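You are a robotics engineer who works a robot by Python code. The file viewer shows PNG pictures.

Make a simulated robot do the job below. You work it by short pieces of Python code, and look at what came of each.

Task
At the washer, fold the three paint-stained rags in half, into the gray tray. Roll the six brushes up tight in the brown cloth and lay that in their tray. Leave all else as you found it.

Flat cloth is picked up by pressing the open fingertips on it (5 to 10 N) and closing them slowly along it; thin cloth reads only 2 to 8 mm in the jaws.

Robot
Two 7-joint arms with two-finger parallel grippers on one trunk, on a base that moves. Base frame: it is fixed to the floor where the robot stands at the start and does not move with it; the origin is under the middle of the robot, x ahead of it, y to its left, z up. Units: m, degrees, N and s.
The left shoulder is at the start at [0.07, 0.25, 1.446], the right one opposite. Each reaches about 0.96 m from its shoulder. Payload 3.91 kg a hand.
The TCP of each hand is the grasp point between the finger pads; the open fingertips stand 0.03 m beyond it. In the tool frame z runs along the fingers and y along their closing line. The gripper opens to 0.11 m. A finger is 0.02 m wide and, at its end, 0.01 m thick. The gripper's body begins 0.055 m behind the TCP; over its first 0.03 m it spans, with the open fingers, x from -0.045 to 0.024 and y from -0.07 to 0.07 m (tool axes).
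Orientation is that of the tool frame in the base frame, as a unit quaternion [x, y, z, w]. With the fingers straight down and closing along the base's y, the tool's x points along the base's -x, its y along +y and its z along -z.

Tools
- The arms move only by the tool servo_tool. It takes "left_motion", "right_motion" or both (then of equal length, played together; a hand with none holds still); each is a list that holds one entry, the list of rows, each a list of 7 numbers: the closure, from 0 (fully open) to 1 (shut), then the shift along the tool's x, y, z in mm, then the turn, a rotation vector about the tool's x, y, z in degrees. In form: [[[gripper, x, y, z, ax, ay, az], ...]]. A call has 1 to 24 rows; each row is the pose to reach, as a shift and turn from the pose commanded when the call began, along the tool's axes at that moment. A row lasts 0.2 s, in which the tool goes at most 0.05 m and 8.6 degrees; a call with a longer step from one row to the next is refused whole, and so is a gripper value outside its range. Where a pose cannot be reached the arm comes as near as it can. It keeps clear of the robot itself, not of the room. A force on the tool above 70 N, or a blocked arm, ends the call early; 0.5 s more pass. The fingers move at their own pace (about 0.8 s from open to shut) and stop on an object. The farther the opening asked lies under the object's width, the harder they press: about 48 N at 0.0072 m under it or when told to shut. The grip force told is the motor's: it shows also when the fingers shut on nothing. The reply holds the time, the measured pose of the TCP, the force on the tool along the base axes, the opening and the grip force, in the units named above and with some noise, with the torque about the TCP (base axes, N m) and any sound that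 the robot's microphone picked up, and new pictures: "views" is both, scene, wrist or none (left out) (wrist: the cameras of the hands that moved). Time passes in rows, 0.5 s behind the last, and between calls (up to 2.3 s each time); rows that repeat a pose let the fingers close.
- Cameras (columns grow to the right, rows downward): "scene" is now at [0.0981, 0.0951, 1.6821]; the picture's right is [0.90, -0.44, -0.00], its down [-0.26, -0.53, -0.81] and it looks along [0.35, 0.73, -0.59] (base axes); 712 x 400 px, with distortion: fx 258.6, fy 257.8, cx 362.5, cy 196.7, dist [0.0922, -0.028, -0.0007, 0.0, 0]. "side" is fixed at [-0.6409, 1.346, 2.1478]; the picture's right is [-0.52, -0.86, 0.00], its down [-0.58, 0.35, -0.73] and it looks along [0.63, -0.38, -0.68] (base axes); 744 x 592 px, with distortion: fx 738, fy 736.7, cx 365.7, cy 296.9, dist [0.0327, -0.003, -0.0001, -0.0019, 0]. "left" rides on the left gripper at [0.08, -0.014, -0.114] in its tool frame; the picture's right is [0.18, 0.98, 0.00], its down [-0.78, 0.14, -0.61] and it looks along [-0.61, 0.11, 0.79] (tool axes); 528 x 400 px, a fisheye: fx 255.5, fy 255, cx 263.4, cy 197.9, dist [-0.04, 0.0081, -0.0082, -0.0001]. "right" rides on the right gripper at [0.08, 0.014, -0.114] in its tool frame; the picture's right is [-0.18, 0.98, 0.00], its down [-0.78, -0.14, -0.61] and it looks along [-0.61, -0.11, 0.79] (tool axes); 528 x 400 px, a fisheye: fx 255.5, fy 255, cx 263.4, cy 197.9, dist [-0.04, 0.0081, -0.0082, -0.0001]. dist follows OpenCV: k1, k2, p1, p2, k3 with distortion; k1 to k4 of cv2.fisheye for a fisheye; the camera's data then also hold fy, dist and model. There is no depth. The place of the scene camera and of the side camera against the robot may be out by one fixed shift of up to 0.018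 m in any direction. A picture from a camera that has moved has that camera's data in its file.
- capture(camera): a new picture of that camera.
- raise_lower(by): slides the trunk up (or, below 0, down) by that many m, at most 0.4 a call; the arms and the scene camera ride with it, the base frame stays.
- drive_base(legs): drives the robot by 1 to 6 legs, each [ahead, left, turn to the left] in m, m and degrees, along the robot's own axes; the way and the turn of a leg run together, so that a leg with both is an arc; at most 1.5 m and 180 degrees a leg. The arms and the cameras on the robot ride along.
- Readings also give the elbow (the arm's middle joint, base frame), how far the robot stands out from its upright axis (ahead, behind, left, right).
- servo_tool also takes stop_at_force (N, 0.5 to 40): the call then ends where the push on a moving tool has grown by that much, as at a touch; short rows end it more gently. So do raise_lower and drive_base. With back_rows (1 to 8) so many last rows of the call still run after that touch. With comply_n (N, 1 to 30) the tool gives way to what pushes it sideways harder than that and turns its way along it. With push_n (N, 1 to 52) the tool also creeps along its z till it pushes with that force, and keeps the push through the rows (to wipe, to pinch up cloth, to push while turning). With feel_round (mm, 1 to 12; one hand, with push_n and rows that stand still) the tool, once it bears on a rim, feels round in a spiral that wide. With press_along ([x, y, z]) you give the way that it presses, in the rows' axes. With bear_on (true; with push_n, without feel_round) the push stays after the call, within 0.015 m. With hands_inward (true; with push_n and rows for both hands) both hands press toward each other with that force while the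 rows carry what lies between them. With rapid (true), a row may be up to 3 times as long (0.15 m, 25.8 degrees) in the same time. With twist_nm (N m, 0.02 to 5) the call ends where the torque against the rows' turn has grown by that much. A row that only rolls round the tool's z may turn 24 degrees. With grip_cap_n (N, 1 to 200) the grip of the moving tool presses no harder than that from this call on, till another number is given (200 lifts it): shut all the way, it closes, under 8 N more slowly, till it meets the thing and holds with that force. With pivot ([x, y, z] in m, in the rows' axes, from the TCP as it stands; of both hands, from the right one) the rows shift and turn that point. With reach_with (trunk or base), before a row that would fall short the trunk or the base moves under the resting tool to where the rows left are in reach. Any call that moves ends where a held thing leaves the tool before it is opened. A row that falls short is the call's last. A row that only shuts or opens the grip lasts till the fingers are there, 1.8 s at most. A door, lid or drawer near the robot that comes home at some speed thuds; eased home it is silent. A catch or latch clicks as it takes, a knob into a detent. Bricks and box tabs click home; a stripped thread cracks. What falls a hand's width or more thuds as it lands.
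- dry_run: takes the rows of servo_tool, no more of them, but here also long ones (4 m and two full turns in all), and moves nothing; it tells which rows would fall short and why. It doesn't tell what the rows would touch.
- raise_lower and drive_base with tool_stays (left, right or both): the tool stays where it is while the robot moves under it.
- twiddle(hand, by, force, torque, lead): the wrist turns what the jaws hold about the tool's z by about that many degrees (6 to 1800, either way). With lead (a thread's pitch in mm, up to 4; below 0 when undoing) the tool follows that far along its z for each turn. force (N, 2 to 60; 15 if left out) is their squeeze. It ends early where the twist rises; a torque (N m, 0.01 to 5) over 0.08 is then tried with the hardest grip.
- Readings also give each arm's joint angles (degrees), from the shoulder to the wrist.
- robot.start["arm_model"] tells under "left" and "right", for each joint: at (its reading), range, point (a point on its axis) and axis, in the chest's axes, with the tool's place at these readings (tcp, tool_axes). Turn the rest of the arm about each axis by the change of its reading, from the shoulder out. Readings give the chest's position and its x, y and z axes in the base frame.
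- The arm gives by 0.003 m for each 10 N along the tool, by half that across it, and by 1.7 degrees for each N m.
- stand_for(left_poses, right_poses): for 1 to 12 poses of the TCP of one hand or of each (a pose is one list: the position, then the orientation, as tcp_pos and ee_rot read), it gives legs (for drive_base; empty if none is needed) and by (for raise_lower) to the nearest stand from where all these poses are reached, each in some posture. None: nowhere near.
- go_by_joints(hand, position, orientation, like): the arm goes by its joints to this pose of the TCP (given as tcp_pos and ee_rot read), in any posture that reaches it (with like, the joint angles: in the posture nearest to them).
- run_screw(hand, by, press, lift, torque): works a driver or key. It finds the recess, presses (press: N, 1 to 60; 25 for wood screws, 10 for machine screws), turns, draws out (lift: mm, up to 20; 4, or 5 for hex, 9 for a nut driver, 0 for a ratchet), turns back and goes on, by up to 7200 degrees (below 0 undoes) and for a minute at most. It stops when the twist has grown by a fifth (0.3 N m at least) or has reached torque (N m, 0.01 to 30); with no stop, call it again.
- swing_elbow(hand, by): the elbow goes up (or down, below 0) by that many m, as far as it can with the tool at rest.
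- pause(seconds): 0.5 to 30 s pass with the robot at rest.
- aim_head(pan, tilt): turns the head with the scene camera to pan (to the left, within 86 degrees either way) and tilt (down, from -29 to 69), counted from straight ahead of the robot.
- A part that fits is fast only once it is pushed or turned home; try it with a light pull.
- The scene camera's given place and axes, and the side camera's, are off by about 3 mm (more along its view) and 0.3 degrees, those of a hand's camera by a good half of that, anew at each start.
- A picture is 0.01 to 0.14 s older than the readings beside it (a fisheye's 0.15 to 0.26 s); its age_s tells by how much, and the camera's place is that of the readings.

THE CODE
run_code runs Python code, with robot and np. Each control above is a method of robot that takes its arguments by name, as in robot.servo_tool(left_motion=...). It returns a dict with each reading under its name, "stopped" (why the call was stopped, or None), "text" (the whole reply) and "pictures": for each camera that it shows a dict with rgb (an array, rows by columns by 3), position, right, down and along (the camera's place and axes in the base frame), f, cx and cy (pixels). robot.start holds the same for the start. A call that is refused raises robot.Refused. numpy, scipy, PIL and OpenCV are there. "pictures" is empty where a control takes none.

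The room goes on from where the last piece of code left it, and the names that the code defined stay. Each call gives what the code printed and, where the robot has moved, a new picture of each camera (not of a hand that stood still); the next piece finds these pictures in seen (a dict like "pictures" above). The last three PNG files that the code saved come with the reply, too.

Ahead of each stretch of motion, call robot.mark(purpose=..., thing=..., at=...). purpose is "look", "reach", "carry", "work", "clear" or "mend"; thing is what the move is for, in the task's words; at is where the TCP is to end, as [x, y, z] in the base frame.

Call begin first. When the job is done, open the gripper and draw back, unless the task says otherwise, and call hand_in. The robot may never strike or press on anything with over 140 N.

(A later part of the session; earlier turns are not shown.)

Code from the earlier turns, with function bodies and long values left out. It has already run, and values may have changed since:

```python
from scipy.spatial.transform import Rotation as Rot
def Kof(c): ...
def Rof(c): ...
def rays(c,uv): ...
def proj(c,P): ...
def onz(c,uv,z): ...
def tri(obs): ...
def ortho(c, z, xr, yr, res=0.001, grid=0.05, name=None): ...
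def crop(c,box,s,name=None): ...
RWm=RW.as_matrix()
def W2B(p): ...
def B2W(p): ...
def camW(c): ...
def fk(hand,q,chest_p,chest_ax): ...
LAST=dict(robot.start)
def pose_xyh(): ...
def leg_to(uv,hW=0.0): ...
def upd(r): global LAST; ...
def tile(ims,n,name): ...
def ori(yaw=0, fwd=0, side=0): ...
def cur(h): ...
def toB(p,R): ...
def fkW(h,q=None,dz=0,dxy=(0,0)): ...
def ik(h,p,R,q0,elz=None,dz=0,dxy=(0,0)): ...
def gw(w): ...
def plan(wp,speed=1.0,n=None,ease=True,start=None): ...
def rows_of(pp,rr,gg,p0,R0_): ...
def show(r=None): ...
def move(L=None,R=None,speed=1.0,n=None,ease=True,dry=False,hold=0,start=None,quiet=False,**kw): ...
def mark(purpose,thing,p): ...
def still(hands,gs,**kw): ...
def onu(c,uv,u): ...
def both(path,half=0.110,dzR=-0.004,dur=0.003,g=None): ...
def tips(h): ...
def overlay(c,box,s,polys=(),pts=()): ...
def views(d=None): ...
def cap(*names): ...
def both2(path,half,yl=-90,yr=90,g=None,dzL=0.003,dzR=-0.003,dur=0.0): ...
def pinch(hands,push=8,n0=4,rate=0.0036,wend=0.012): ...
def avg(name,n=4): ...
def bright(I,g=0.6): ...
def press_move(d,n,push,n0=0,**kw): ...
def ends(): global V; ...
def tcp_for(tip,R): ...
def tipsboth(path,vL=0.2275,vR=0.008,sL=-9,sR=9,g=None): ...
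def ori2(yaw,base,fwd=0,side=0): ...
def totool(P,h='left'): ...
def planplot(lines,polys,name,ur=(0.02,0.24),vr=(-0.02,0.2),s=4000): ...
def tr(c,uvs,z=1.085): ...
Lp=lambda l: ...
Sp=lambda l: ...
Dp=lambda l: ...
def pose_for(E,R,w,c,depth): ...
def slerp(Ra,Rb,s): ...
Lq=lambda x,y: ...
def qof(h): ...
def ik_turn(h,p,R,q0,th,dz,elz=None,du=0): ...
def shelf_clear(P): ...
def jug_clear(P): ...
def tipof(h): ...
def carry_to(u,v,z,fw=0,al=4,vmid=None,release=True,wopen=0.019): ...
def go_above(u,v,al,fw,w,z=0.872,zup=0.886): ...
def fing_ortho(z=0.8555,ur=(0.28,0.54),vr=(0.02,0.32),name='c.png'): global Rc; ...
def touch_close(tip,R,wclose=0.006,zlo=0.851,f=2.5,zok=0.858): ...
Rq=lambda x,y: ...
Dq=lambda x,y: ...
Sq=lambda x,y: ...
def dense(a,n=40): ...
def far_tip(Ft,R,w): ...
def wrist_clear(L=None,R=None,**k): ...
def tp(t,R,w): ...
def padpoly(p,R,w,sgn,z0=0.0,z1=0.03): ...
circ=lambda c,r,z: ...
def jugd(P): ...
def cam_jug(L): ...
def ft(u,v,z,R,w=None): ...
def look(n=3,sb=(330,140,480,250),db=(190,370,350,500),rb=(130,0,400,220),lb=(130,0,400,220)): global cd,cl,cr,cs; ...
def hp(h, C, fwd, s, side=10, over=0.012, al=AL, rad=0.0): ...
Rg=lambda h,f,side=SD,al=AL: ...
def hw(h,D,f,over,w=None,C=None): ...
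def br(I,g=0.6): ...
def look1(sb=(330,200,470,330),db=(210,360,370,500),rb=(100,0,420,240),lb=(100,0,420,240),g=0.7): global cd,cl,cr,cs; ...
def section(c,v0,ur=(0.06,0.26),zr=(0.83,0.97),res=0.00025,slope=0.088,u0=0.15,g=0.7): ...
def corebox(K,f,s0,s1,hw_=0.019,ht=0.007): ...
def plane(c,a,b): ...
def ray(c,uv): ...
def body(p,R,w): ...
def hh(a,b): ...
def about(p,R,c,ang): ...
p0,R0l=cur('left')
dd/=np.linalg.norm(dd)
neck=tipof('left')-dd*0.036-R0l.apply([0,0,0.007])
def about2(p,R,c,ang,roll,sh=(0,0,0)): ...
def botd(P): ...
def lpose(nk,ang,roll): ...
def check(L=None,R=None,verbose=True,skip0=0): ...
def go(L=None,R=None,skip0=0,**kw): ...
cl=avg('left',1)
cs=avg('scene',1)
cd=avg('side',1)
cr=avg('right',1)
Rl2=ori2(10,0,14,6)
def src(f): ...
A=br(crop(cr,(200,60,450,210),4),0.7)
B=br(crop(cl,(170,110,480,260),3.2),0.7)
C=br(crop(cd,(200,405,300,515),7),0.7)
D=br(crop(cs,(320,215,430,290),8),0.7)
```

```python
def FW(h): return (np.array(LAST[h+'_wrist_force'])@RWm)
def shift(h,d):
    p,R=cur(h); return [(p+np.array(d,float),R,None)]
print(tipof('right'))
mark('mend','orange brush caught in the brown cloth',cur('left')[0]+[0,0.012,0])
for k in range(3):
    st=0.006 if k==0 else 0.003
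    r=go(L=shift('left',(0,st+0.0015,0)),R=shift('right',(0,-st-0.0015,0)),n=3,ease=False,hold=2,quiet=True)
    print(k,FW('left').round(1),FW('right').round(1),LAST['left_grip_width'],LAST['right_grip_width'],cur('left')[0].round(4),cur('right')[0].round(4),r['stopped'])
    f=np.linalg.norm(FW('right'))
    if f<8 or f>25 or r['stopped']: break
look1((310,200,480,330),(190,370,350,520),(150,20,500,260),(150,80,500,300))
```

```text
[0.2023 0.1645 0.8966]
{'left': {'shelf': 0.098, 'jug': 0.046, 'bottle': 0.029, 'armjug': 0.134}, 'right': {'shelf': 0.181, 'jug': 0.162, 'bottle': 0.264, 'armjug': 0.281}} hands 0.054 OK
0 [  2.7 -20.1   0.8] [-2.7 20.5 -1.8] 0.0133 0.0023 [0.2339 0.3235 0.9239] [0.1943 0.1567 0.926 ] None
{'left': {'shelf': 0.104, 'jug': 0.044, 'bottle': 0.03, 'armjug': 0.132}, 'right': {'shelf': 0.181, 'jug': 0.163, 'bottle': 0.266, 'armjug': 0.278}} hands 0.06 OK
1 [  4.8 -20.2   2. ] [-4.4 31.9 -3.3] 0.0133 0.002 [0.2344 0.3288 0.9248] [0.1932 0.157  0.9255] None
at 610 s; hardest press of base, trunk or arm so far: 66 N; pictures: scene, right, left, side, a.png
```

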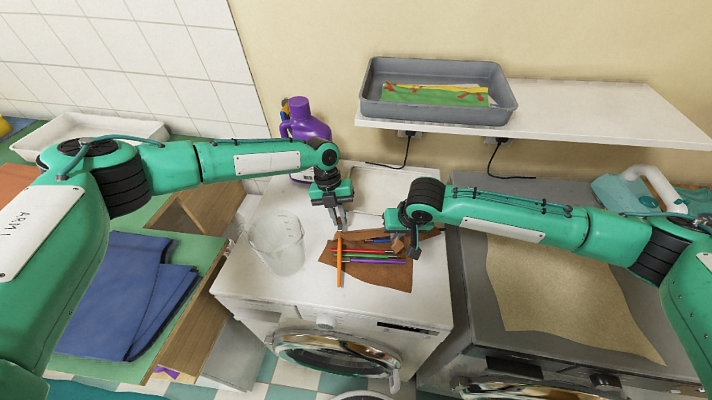

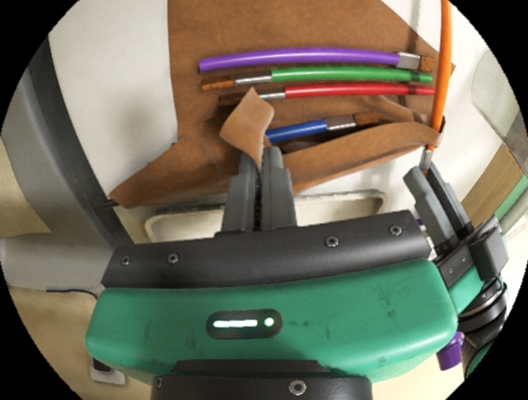

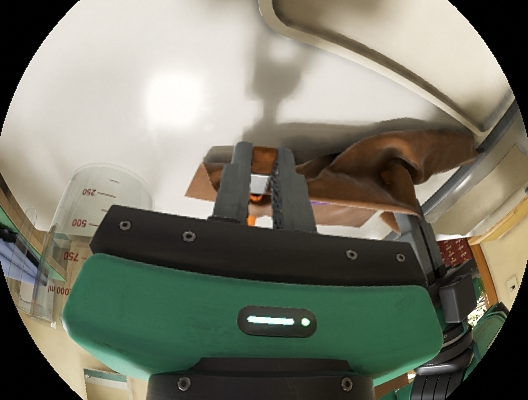

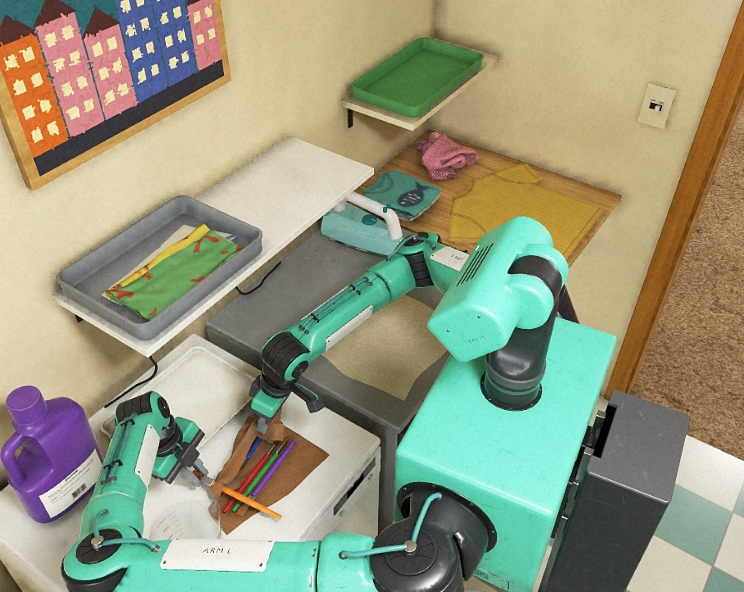

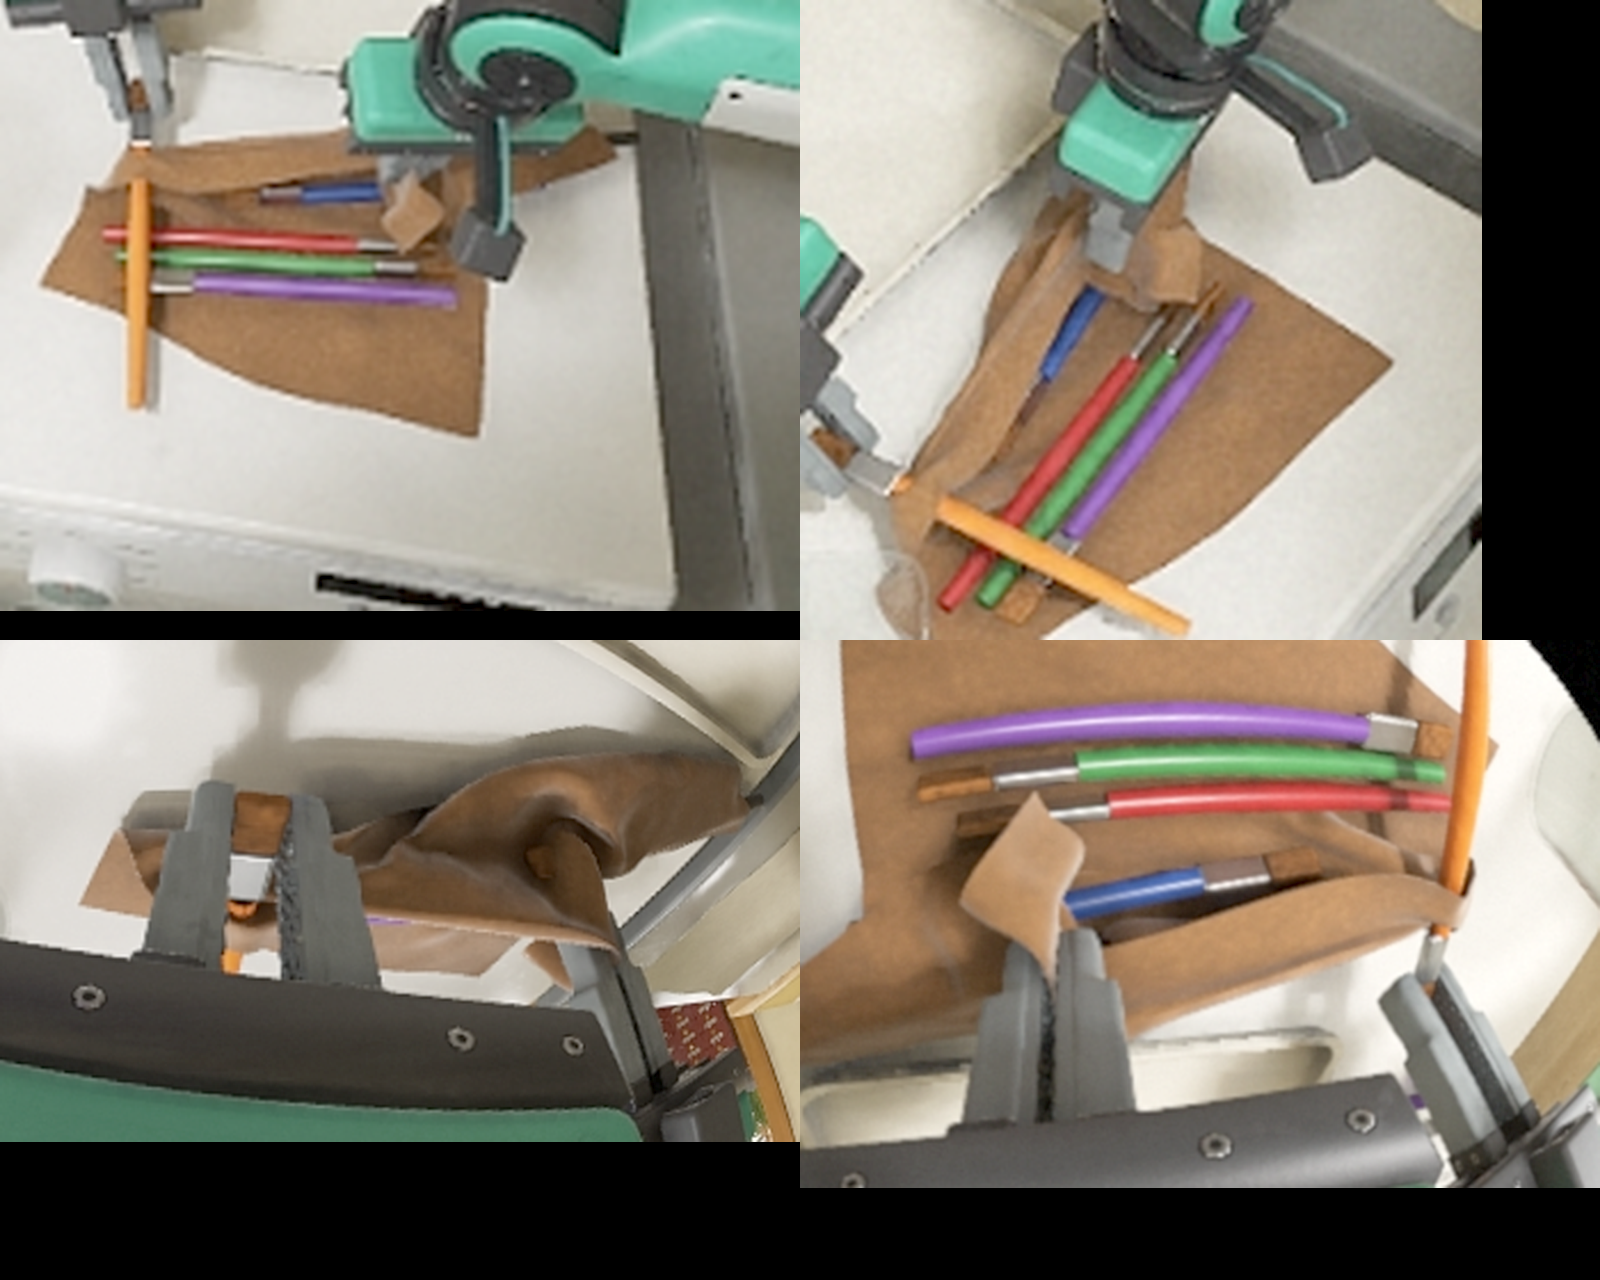

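```python
cr=avg('right',3); cd=avg('side',3); cs=avg('scene',3); cl=avg('left',3)
A=br(crop(cr,(380,80,470,190),8),0.7); B=br(crop(cl,(180,140,320,250),7),0.7)
C=br(crop(cd,(195,455,265,525),12),0.7); D=br(crop(cs,(320,215,370,270),15),0.7)
tile([A,B,C,D],2,'a.png'); show()
```

```text
L [0.2344 0.3288 0.9248] z [-0.23 -0.21 -0.95] y [ 0.12 -0.98  0.18] F [  4.8 -20.2   2. ] w 0.0133 gf 48.0 q [  80   24 -102   78  103  -73 -132] el [0.02 0.61 1.22]
R [0.1932 0.157  0.9255] z [ 0.2   0.2  -0.96] y [-0.23  0.96  0.15] F [-4.4 31.9 -3.3] w 0.002 gf 48.3 q [ 62  36 -84 109  55 -74  70] el [ 0.07 -0.25  1.13]
t 609.6 chest z 1.2898 stopped None ["left joints allow a turn about the tool's z of: [30.0, -320.0]", "right joints allow a turn about the tool's z of: [160.0, -270.0]", 'hardest press of base, trunk or arm so far: 66 N', 'stops so far: 2']
at 610 s; hardest press of base, trunk or arm so far: 66 N; pictures: a.png
```

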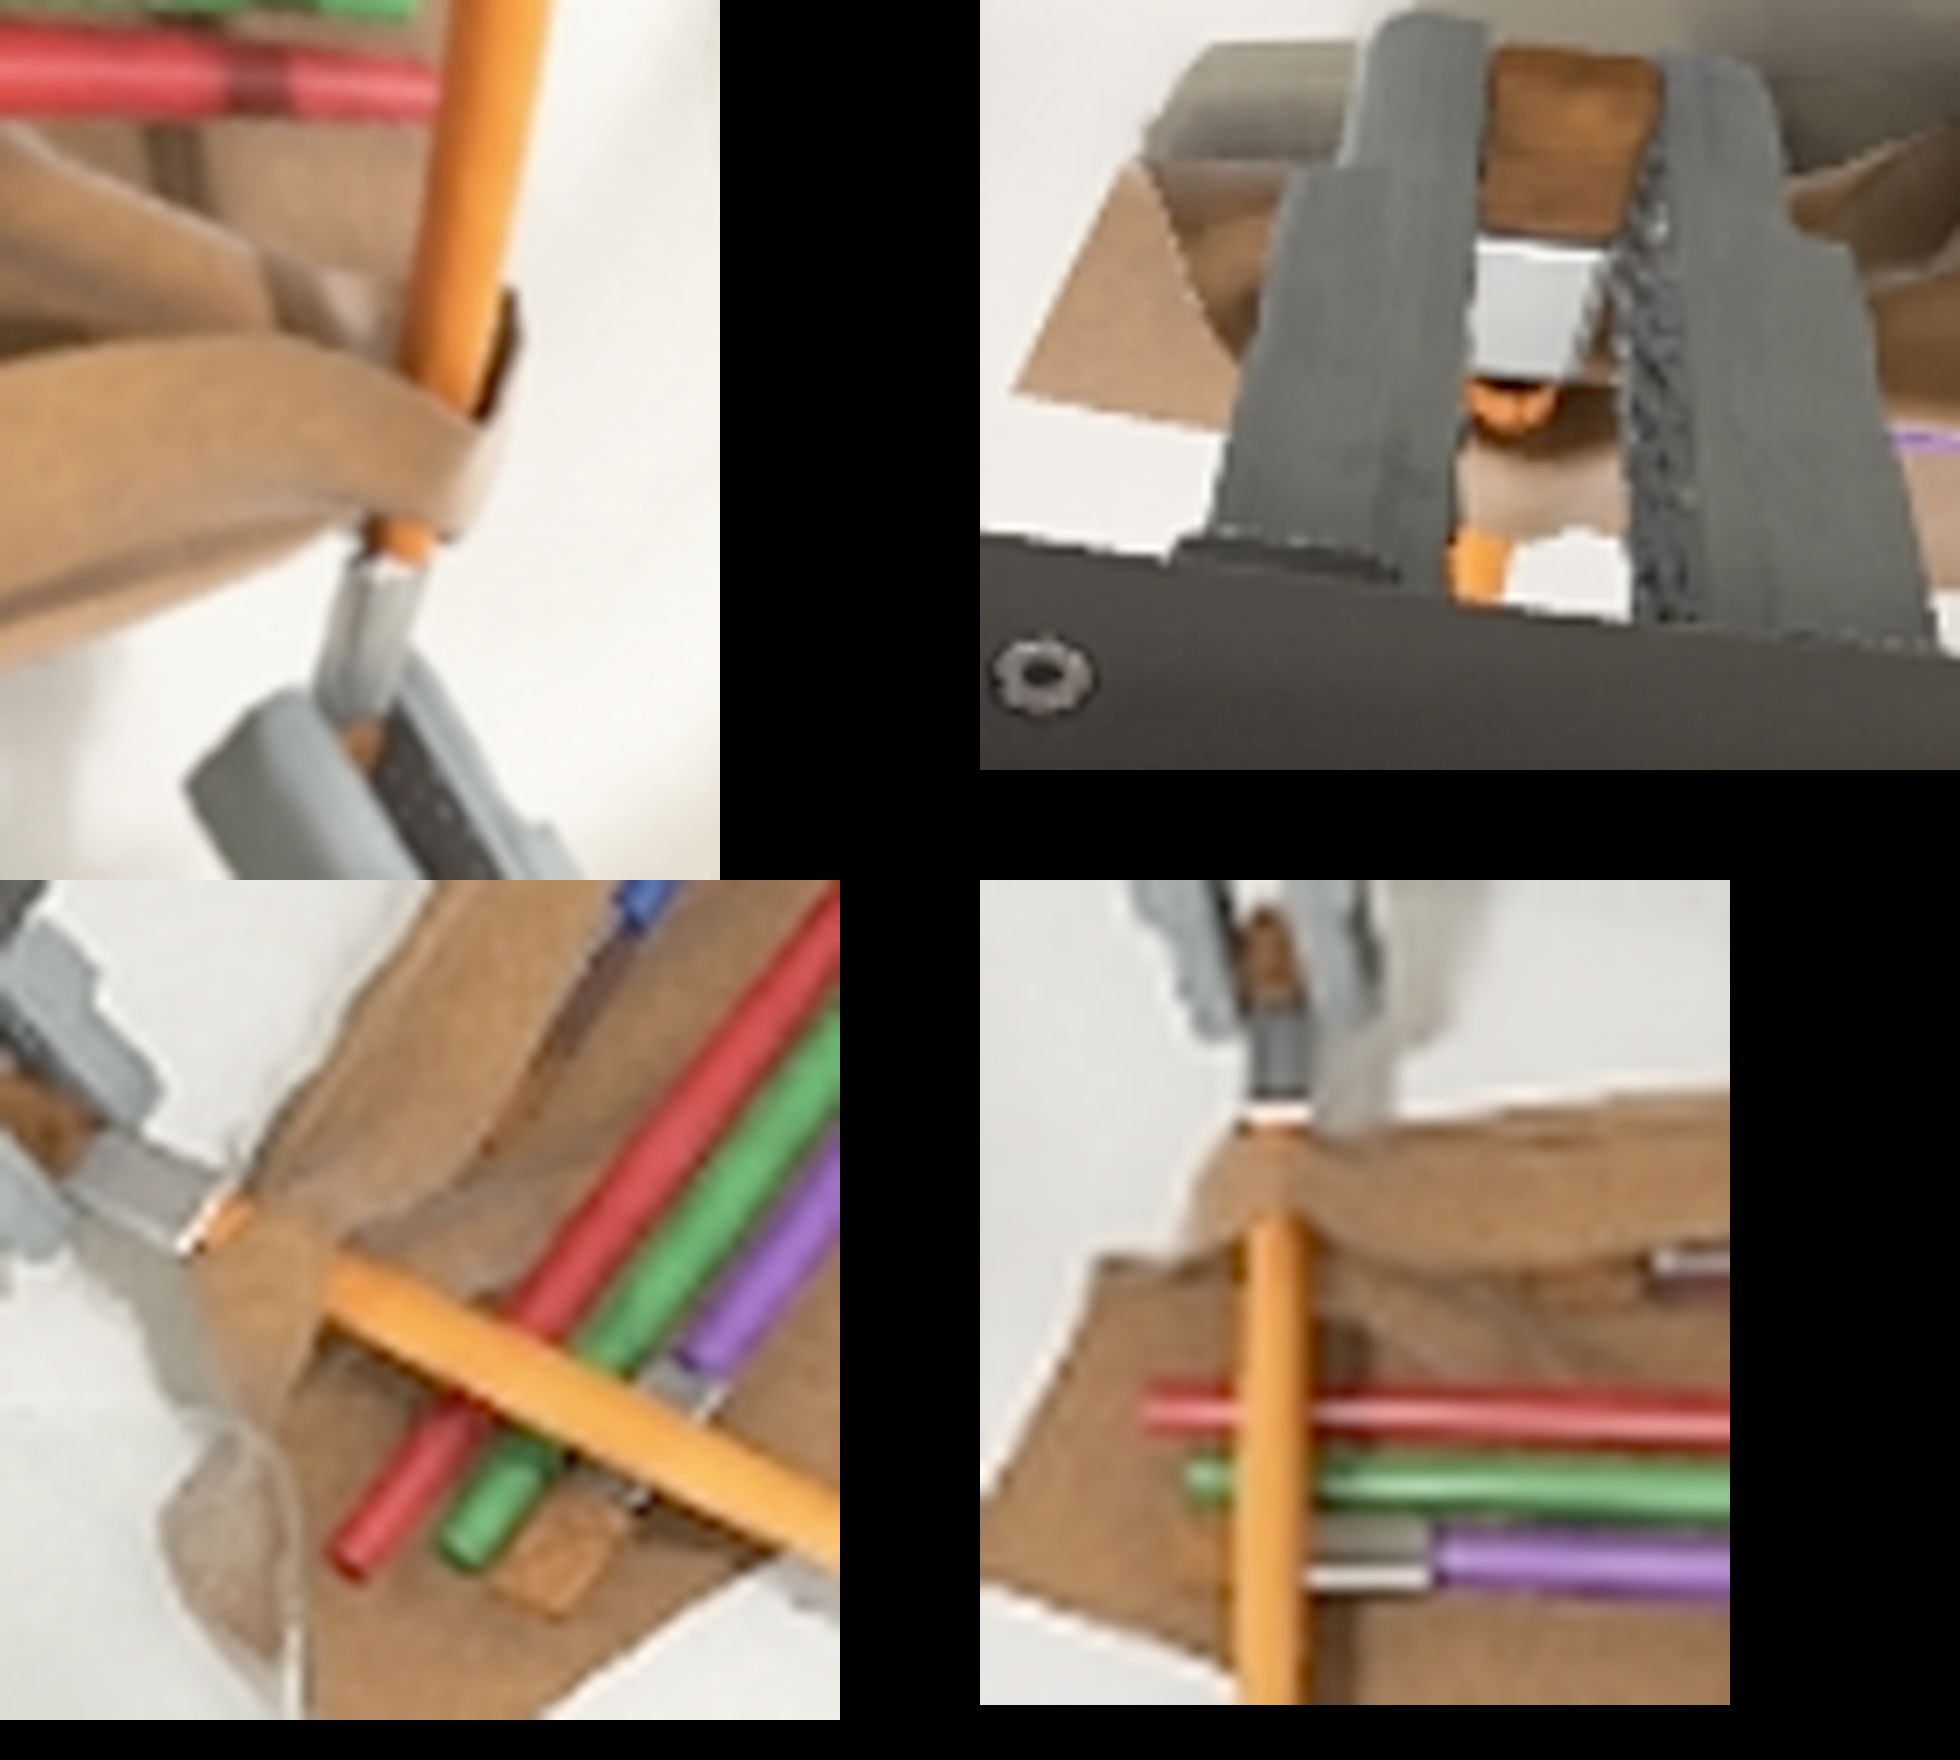

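```python
nk_t=R0l.inv().apply(neck-p0); d_t=R0l.inv().apply(dd)
pL,RL=cur('left'); nk=pL+RL.apply(nk_t); dn=RL.apply(d_t); print(nk.round(4),dn.round(3),dd, tipof('right').round(4))
# brush ends from pictures
print(tri([(cs,(340,287)),(cd,(281,519))]))
def lp2(nk,ang,roll=-3,pitch=0):
    # ang = heading of the head, from +u toward +v
    p,R,_=lpose((0,0,0),ang-12.5,roll)
    ax=np.array([np.sin(np.radians(ang)),-np.cos(np.radians(ang)),0]); Q=Rot.from_rotvec(ax*np.radians(pitch))
    return (Q.apply(p)+np.array(nk),Q*R,None)
def lhole(hole,out,ang,roll=-3,pitch=0):
    d=np.array([np.cos(np.radians(ang))*np.cos(np.radians(pitch)),np.sin(np.radians(ang))*np.cos(np.radians(pitch)),np.sin(np.radians(pitch))])
    return lp2(np.array(hole)+d*out,ang,roll,pitch)
R1=[ft(0.205,0.172,0.894,Rl2)]
for ang in (35,45,55):
    L=[lhole((0.205,0.318,0.897),0.025,ang)]; print(ang,end=' '); check(L,R1)
L=[lhole((0.205,0.318,0.897),0.025,45),lhole((0.235,0.32,0.895),0.07,68),lhole((0.235,0.32,0.895),0.12,70),lhole((0.235,0.32,0.895),0.18,72)]
check(L,R1*4); r=move(L=L,R=R1*4,dry=True)
```

```text
[0.1934 0.32   0.903 ] [ 0.994  0.113 -0.003] [0.9763 0.2162 0.    ] [0.1993 0.163  0.8967]
(array([0.0538, 0.2898, 0.8665]), [0.0006, 0.0006])
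35 {'left': {'shelf': 0.107, 'jug': 0.034, 'bottle': 0.013, 'armjug': 0.13}, 'right': {'shelf': 0.179, 'jug': 0.148, 'bottle': 0.252, 'armjug': 0.258}} hands 0.068 NOT OK
45 {'left': {'shelf': 0.11, 'jug': 0.02, 'bottle': 0.021, 'armjug': 0.124}, 'right': {'shelf': 0.179, 'jug': 0.148, 'bottle': 0.252, 'armjug': 0.258}} hands 0.068 OK
55 {'left': {'shelf': 0.111, 'jug': 0.008, 'bottle': 0.025, 'armjug': 0.123}, 'right': {'shelf': 0.179, 'jug': 0.148, 'bottle': 0.252, 'armjug': 0.258}} hands 0.067 NOT OK
{'left': {'shelf': 0.107, 'jug': 0.019, 'bottle': 0.024, 'armjug': 0.118}, 'right': {'shelf': 0.179, 'jug': 0.148, 'bottle': 0.252, 'armjug': 0.258}} hands 0.063 OK
12 rows: every row is in reach
at 610 s; hardest press of base, trunk or arm so far: 66 N; pictures: scene, side
```

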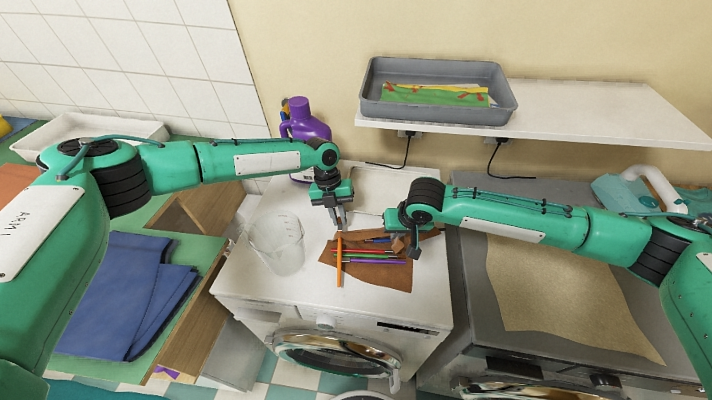

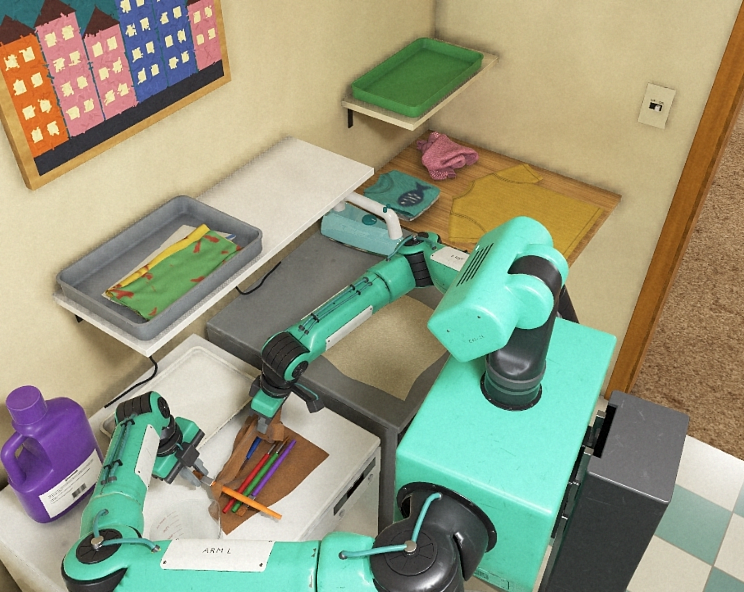

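```python
print(tri([(cs,(340.3,233.3)),(cd,(211,484))]))
R1=[ft(0.207,0.175,0.895,Rl2)]
L=[lhole((0.21,0.301,0.903),0.016,45,-3,-10)]
mark('mend','orange brush caught in the brown cloth',L[-1][0])
r=go(L=L,R=R1,speed=0.6,hold=1)
look1((310,200,480,330),(190,370,350,520),(150,20,500,260),(150,80,500,300))
```

```text
(array([0.2039, 0.3172, 0.8838]), [0.0044, 0.0044])
{'left': {'shelf': 0.108, 'jug': 0.034, 'bottle': 0.015, 'armjug': 0.119}, 'right': {'shelf': 0.179, 'jug': 0.146, 'bottle': 0.249, 'armjug': 0.258}} hands 0.067 NOT OK
Traceback (most recent call last):
  File "code206", line 6, in <module>
    r=go(L=L,R=R1,speed=0.6,hold=1)
  File "code192", line 22, in go
    if not check(L,R,skip0=skip0): raise RuntimeError('clearance')
                                   ^^^^^^^^^^^^^^^^^^^^^^^^^^^^^^^
RuntimeError: clearance
at 610 s; hardest press of base, trunk or arm so far: 66 N; pictures: none, as the robot has not moved
```

```python
L=[lhole((0.194,0.301,0.905),0.012,25,-3,-6),lhole((0.204,0.301,0.905),0.016,47,-3,-10)]
R1=[ft(0.205,0.172,0.895,Rl2),ft(0.207,0.175,0.895,Rl2)]
mark('mend','orange brush caught in the brown cloth',L[-1][0])
r=go(L=L,R=R1,speed=0.6,hold=1)
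look1((310,200,480,330),(190,370,350,520),(150,20,500,260),(150,80,500,300))
```

```text
{'left': {'shelf': 0.098, 'jug': 0.027, 'bottle': 0.013, 'armjug': 0.119}, 'right': {'shelf': 0.179, 'jug': 0.146, 'bottle': 0.249, 'armjug': 0.258}} hands 0.063 NOT OK
Traceback (most recent call last):
  File "code207", line 5, in <module>
    r=go(L=L,R=R1,speed=0.6,hold=1)
  File "code192", line 22, in go
    if not check(L,R,skip0=skip0): raise RuntimeError('clearance')
                                   ^^^^^^^^^^^^^^^^^^^^^^^^^^^^^^^
RuntimeError: clearance
at 610 s; hardest press of base, trunk or arm so far: 66 N; pictures: none, as the robot has not moved
```

```python
R1=[ft(0.205,0.172,0.897,Rl2),ft(0.207,0.175,0.897,Rl2)]
for (h1,p1,h2,p2,a2) in [((0.188,0.301,0.915),-1,(0.2,0.301,0.915),-5,50),((0.185,0.301,0.912),-3,(0.2,0.301,0.912),-8,52),((0.19,0.301,0.918),0,(0.205,0.3,0.918),-3,50)]:
    for roll in (-3,3):
        L=[lhole(h1,0.012,25,roll,p1),lhole(h2,0.016,a2,roll,p2)]; print(h1,p1,h2,p2,a2,roll,end=' '); check(L,R1)
```

```text
(0.188, 0.301, 0.915) -1 (0.2, 0.301, 0.915) -5 50 -3 {'left': {'shelf': 0.096, 'jug': 0.02, 'bottle': 0.028, 'armjug': 0.127}, 'right': {'shelf': 0.179, 'jug': 0.146, 'bottle': 0.249, 'armjug': 0.26}} hands 0.058 OK
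(0.188, 0.301, 0.915) -1 (0.2, 0.301, 0.915) -5 50 3 {'left': {'shelf': 0.075, 'jug': 0.027, 'bottle': 0.024, 'armjug': 0.134}, 'right': {'shelf': 0.179, 'jug': 0.146, 'bottle': 0.249, 'armjug': 0.26}} hands 0.056 OK
(0.185, 0.301, 0.912) -3 (0.2, 0.301, 0.912) -8 52 -3 {'left': {'shelf': 0.096, 'jug': 0.017, 'bottle': 0.027, 'armjug': 0.122}, 'right': {'shelf': 0.179, 'jug': 0.146, 'bottle': 0.249, 'armjug': 0.26}} hands 0.058 NOT OK
(0.185, 0.301, 0.912) -3 (0.2, 0.301, 0.912) -8 52 3 {'left': {'shelf': 0.078, 'jug': 0.026, 'bottle': 0.024, 'armjug': 0.129}, 'right': {'shelf': 0.179, 'jug': 0.146, 'bottle': 0.249, 'armjug': 0.26}} hands 0.056 OK
(0.19, 0.301, 0.918) 0 (0.205, 0.3, 0.918) -3 50 -3 {'left': {'shelf': 0.095, 'jug': 0.023, 'bottle': 0.028, 'armjug': 0.137}, 'right': {'shelf': 0.179, 'jug': 0.146, 'bottle': 0.249, 'armjug': 0.26}} hands 0.059 OK
(0.19, 0.301, 0.918) 0 (0.205, 0.3, 0.918) -3 50 3 {'left': {'shelf': 0.075, 'jug': 0.03, 'bottle': 0.024, 'armjug': 0.143}, 'right': {'shelf': 0.179, 'jug': 0.146, 'bottle': 0.249, 'armjug': 0.26}} hands 0.057 OK
at 610 s; hardest press of base, trunk or arm so far: 66 N; pictures: none, as the robot has not moved
```

```python
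L=[lhole((0.189,0.301,0.914),0.012,25,0,-1),lhole((0.204,0.3,0.914),0.016,50,0,-5)]
mark('mend','orange brush caught in the brown cloth',L[-1][0])
r=go(L=L,R=R1,speed=0.6,hold=1)
look1((310,200,480,330),(190,370,350,520),(150,20,500,260),(150,80,500,300))
```

```text
{'left': {'shelf': 0.088, 'jug': 0.027, 'bottle': 0.025, 'armjug': 0.132}, 'right': {'shelf': 0.179, 'jug': 0.146, 'bottle': 0.249, 'armjug': 0.26}} hands 0.057 OK
L [0.2411 0.3468 0.9298] z [-0.19 -0.26 -0.95] y [ 0.75 -0.66  0.03] F [  0.8 -11.1  -0.4] w 0.013 gf 47.9 q [  82   26 -104   79  106  -69  -92] el [0.01 0.63 1.23]
R [0.2036 0.1613 0.9263] z [ 0.23  0.12 -0.97] y [-0.18  0.98  0.08] F [-0.9 10.5 -1. ] w 0.002 gf 47.9 q [ 63  32 -85 107  54 -79  73] el [ 0.08 -0.22  1.14]
t 612.8 chest z 1.2892 stopped None ["left joints allow a turn about the tool's z of: [80.0, -280.0]", "right joints allow a turn about the tool's z of: [150.0, -270.0]", 'hardest press of base, trunk or arm so far: 66 N', 'stops so far: 2']
at 613 s; hardest press of base, trunk or arm so far: 66 N; pictures: scene, right, left, side, a.png
```

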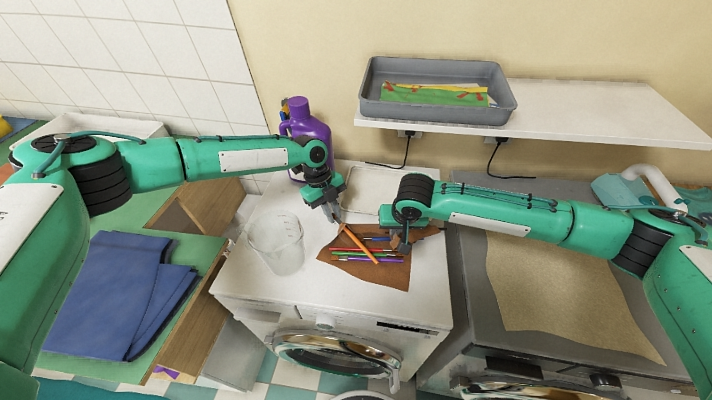

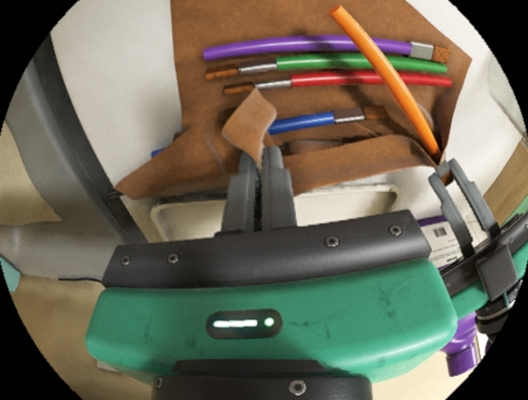

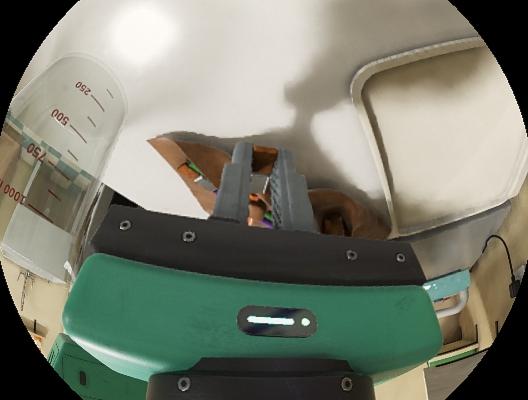

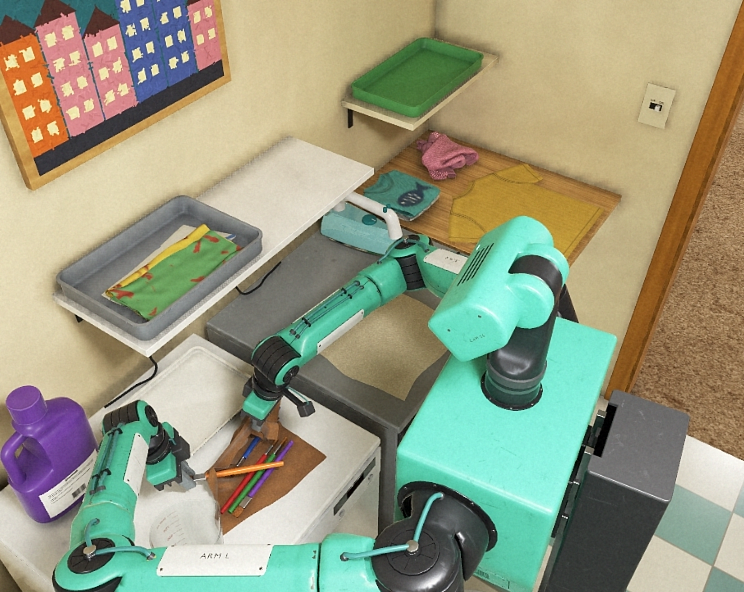

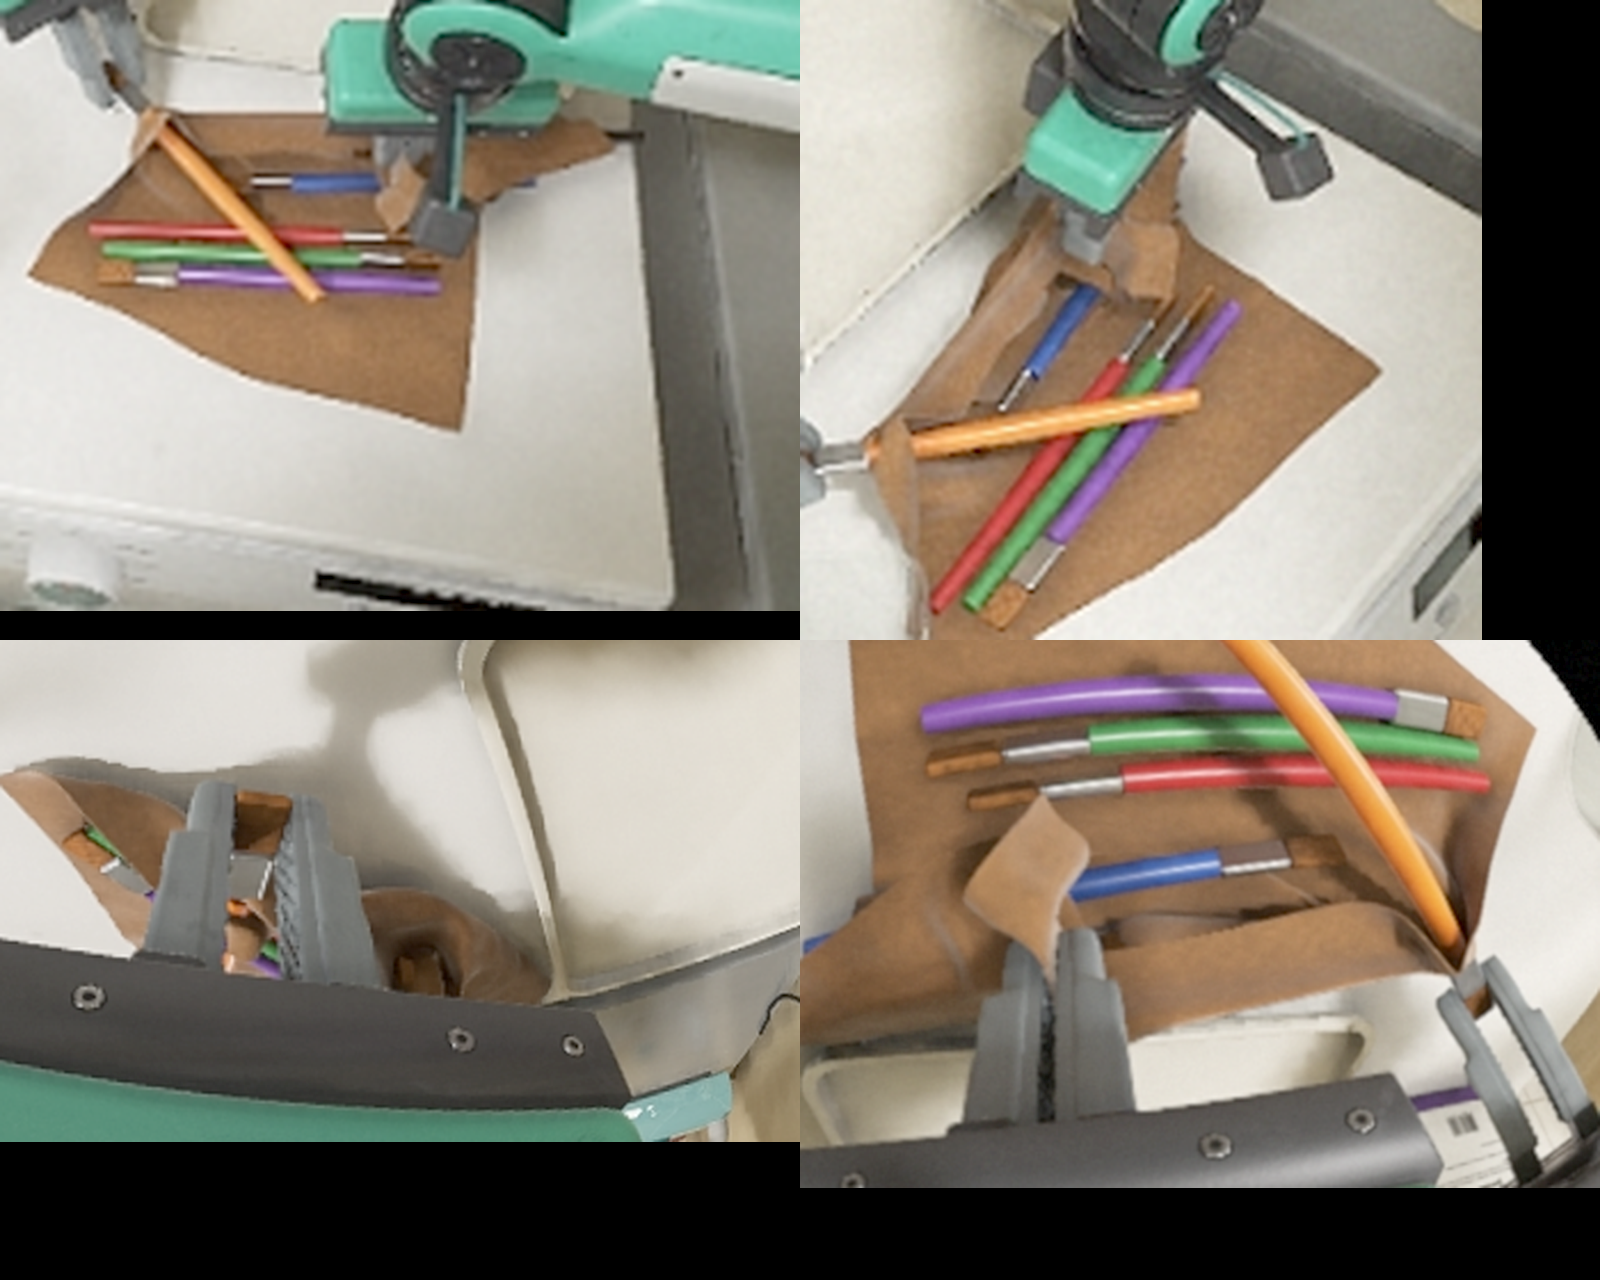

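```python
pt=tipof('right'); print(pt)
L=[lhole((0.222,0.3,0.912),0.03,62,0,-7),lhole((0.232,0.3,0.908),0.075,70,0,-9)]
mark('mend','orange brush caught in the brown cloth',L[-1][0])
r=go(L=L,n=16,ease=False,stop_at_force=15)
look1((310,200,480,330),(170,370,350,520),(150,20,500,260),(150,80,500,300))
```

```text
[0.2104 0.1649 0.8973]
{'left': {'shelf': 0.123, 'jug': 0.027, 'bottle': 0.044, 'armjug': 0.129}} hands 0.098 OK
L [0.2723 0.4158 0.9124] z [-0.09 -0.37 -0.92] y [ 0.94 -0.33  0.04] F [ 0.5 -0.4 -0.8] w 0.013 gf 48.2 q [  79   32 -102   73  109  -64  -84] el [-0.01  0.67  1.22]
R [0.2045 0.1585 0.9256] z [ 0.23  0.11 -0.97] y [-0.17  0.98  0.07] F [-0.2 -0.1 -0.4] w 0.002 gf 47.6 q [ 64  33 -85 107  54 -79  74] el [ 0.08 -0.23  1.14]
t 617.9 chest z 1.2889 stopped None ["left joints allow a turn about the tool's z of: [80.0, -280.0]", 'hardest press of base, trunk or arm so far: 66 N', 'stops so far: 2']
at 618 s; hardest press of base, trunk or arm so far: 66 N; pictures: scene, left, side, a.png
```

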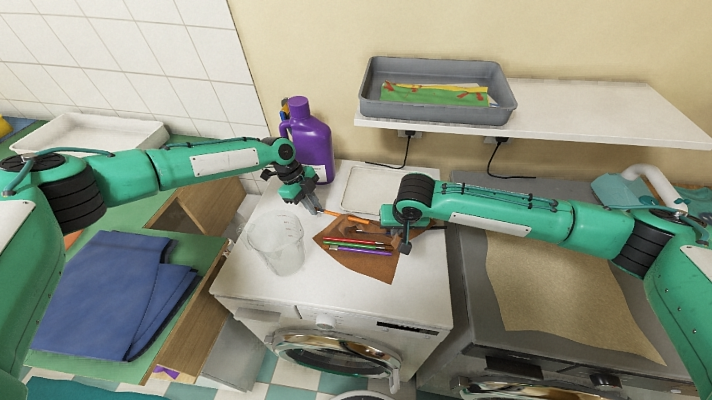

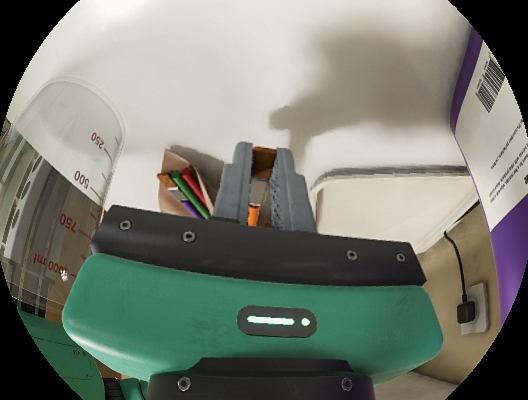

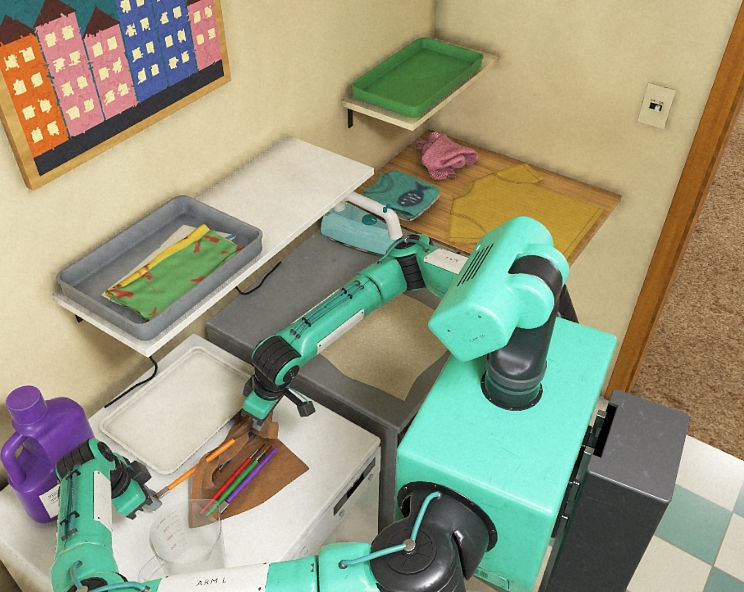

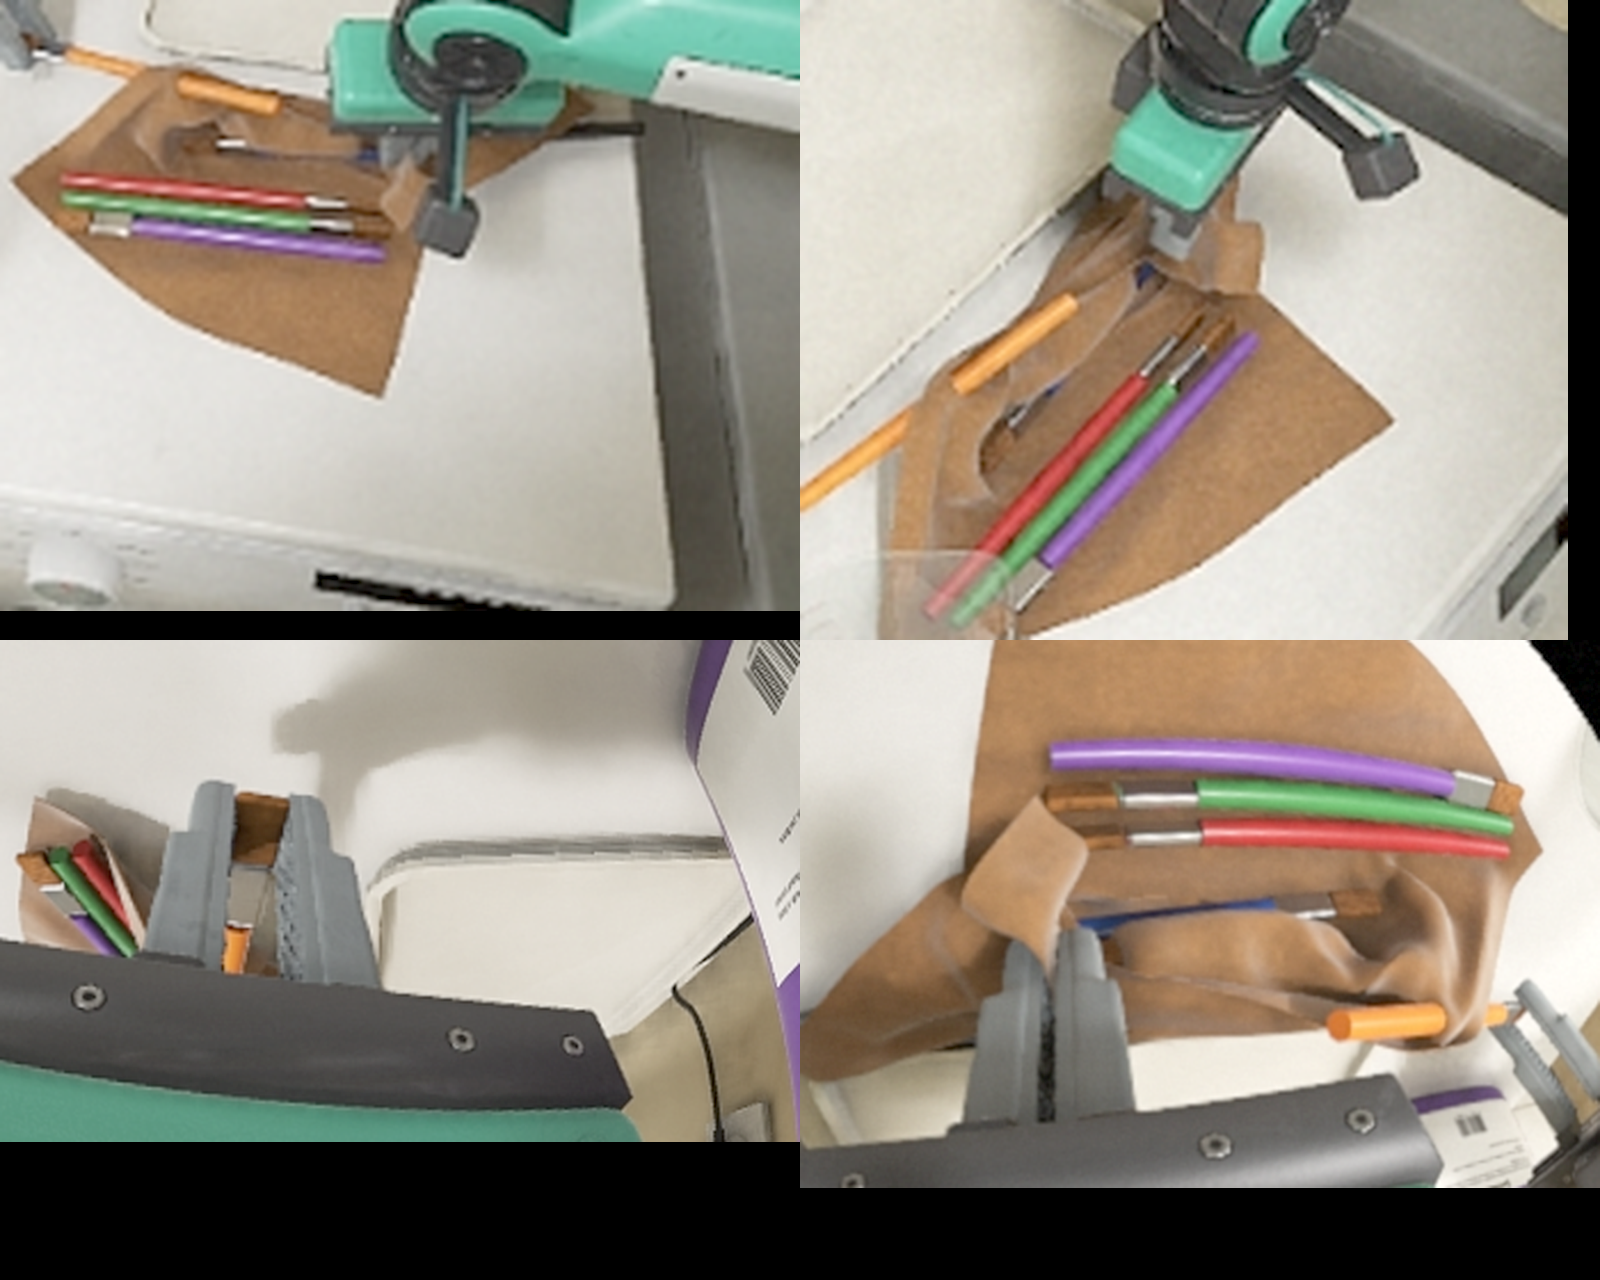

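```python
L=[lhole((0.232,0.3,0.903),0.135,72,0,-8),lhole((0.232,0.3,0.903),0.19,73,0,-7)]
mark('mend','orange brush caught in the brown cloth',L[-1][0])
r=go(L=L,n=12,ease=False,stop_at_force=20)
look1((270,190,470,330),(130,370,350,540),(150,20,500,260),(150,80,500,300))
```

```text
{'left': {'shelf': 0.222, 'jug': 0.031, 'bottle': 0.02, 'armjug': 0.129}} hands 0.202 OK
L [0.2985 0.5225 0.8956] z [-0.06 -0.36 -0.93] y [ 0.96 -0.28  0.04] F [ 0.6 -0.5 -0.7] w 0.013 gf 48.3 q [  76   35 -100   60  112  -68  -97] el [-0.03  0.68  1.21]
R [0.2044 0.1588 0.9257] z [ 0.23  0.11 -0.97] y [-0.17  0.98  0.07] F [-0.1 -0.2 -0.4] w 0.002 gf 47.8 q [ 63  33 -85 106  53 -79  74] el [ 0.08 -0.23  1.14]
t 622.8 chest z 1.2908 stopped None ["left joints allow a turn about the tool's z of: [70.0, -280.0]", 'hardest press of base, trunk or arm so far: 66 N', 'stops so far: 2']
at 623 s; hardest press of base, trunk or arm so far: 66 N; pictures: scene, left, side, a.png
```

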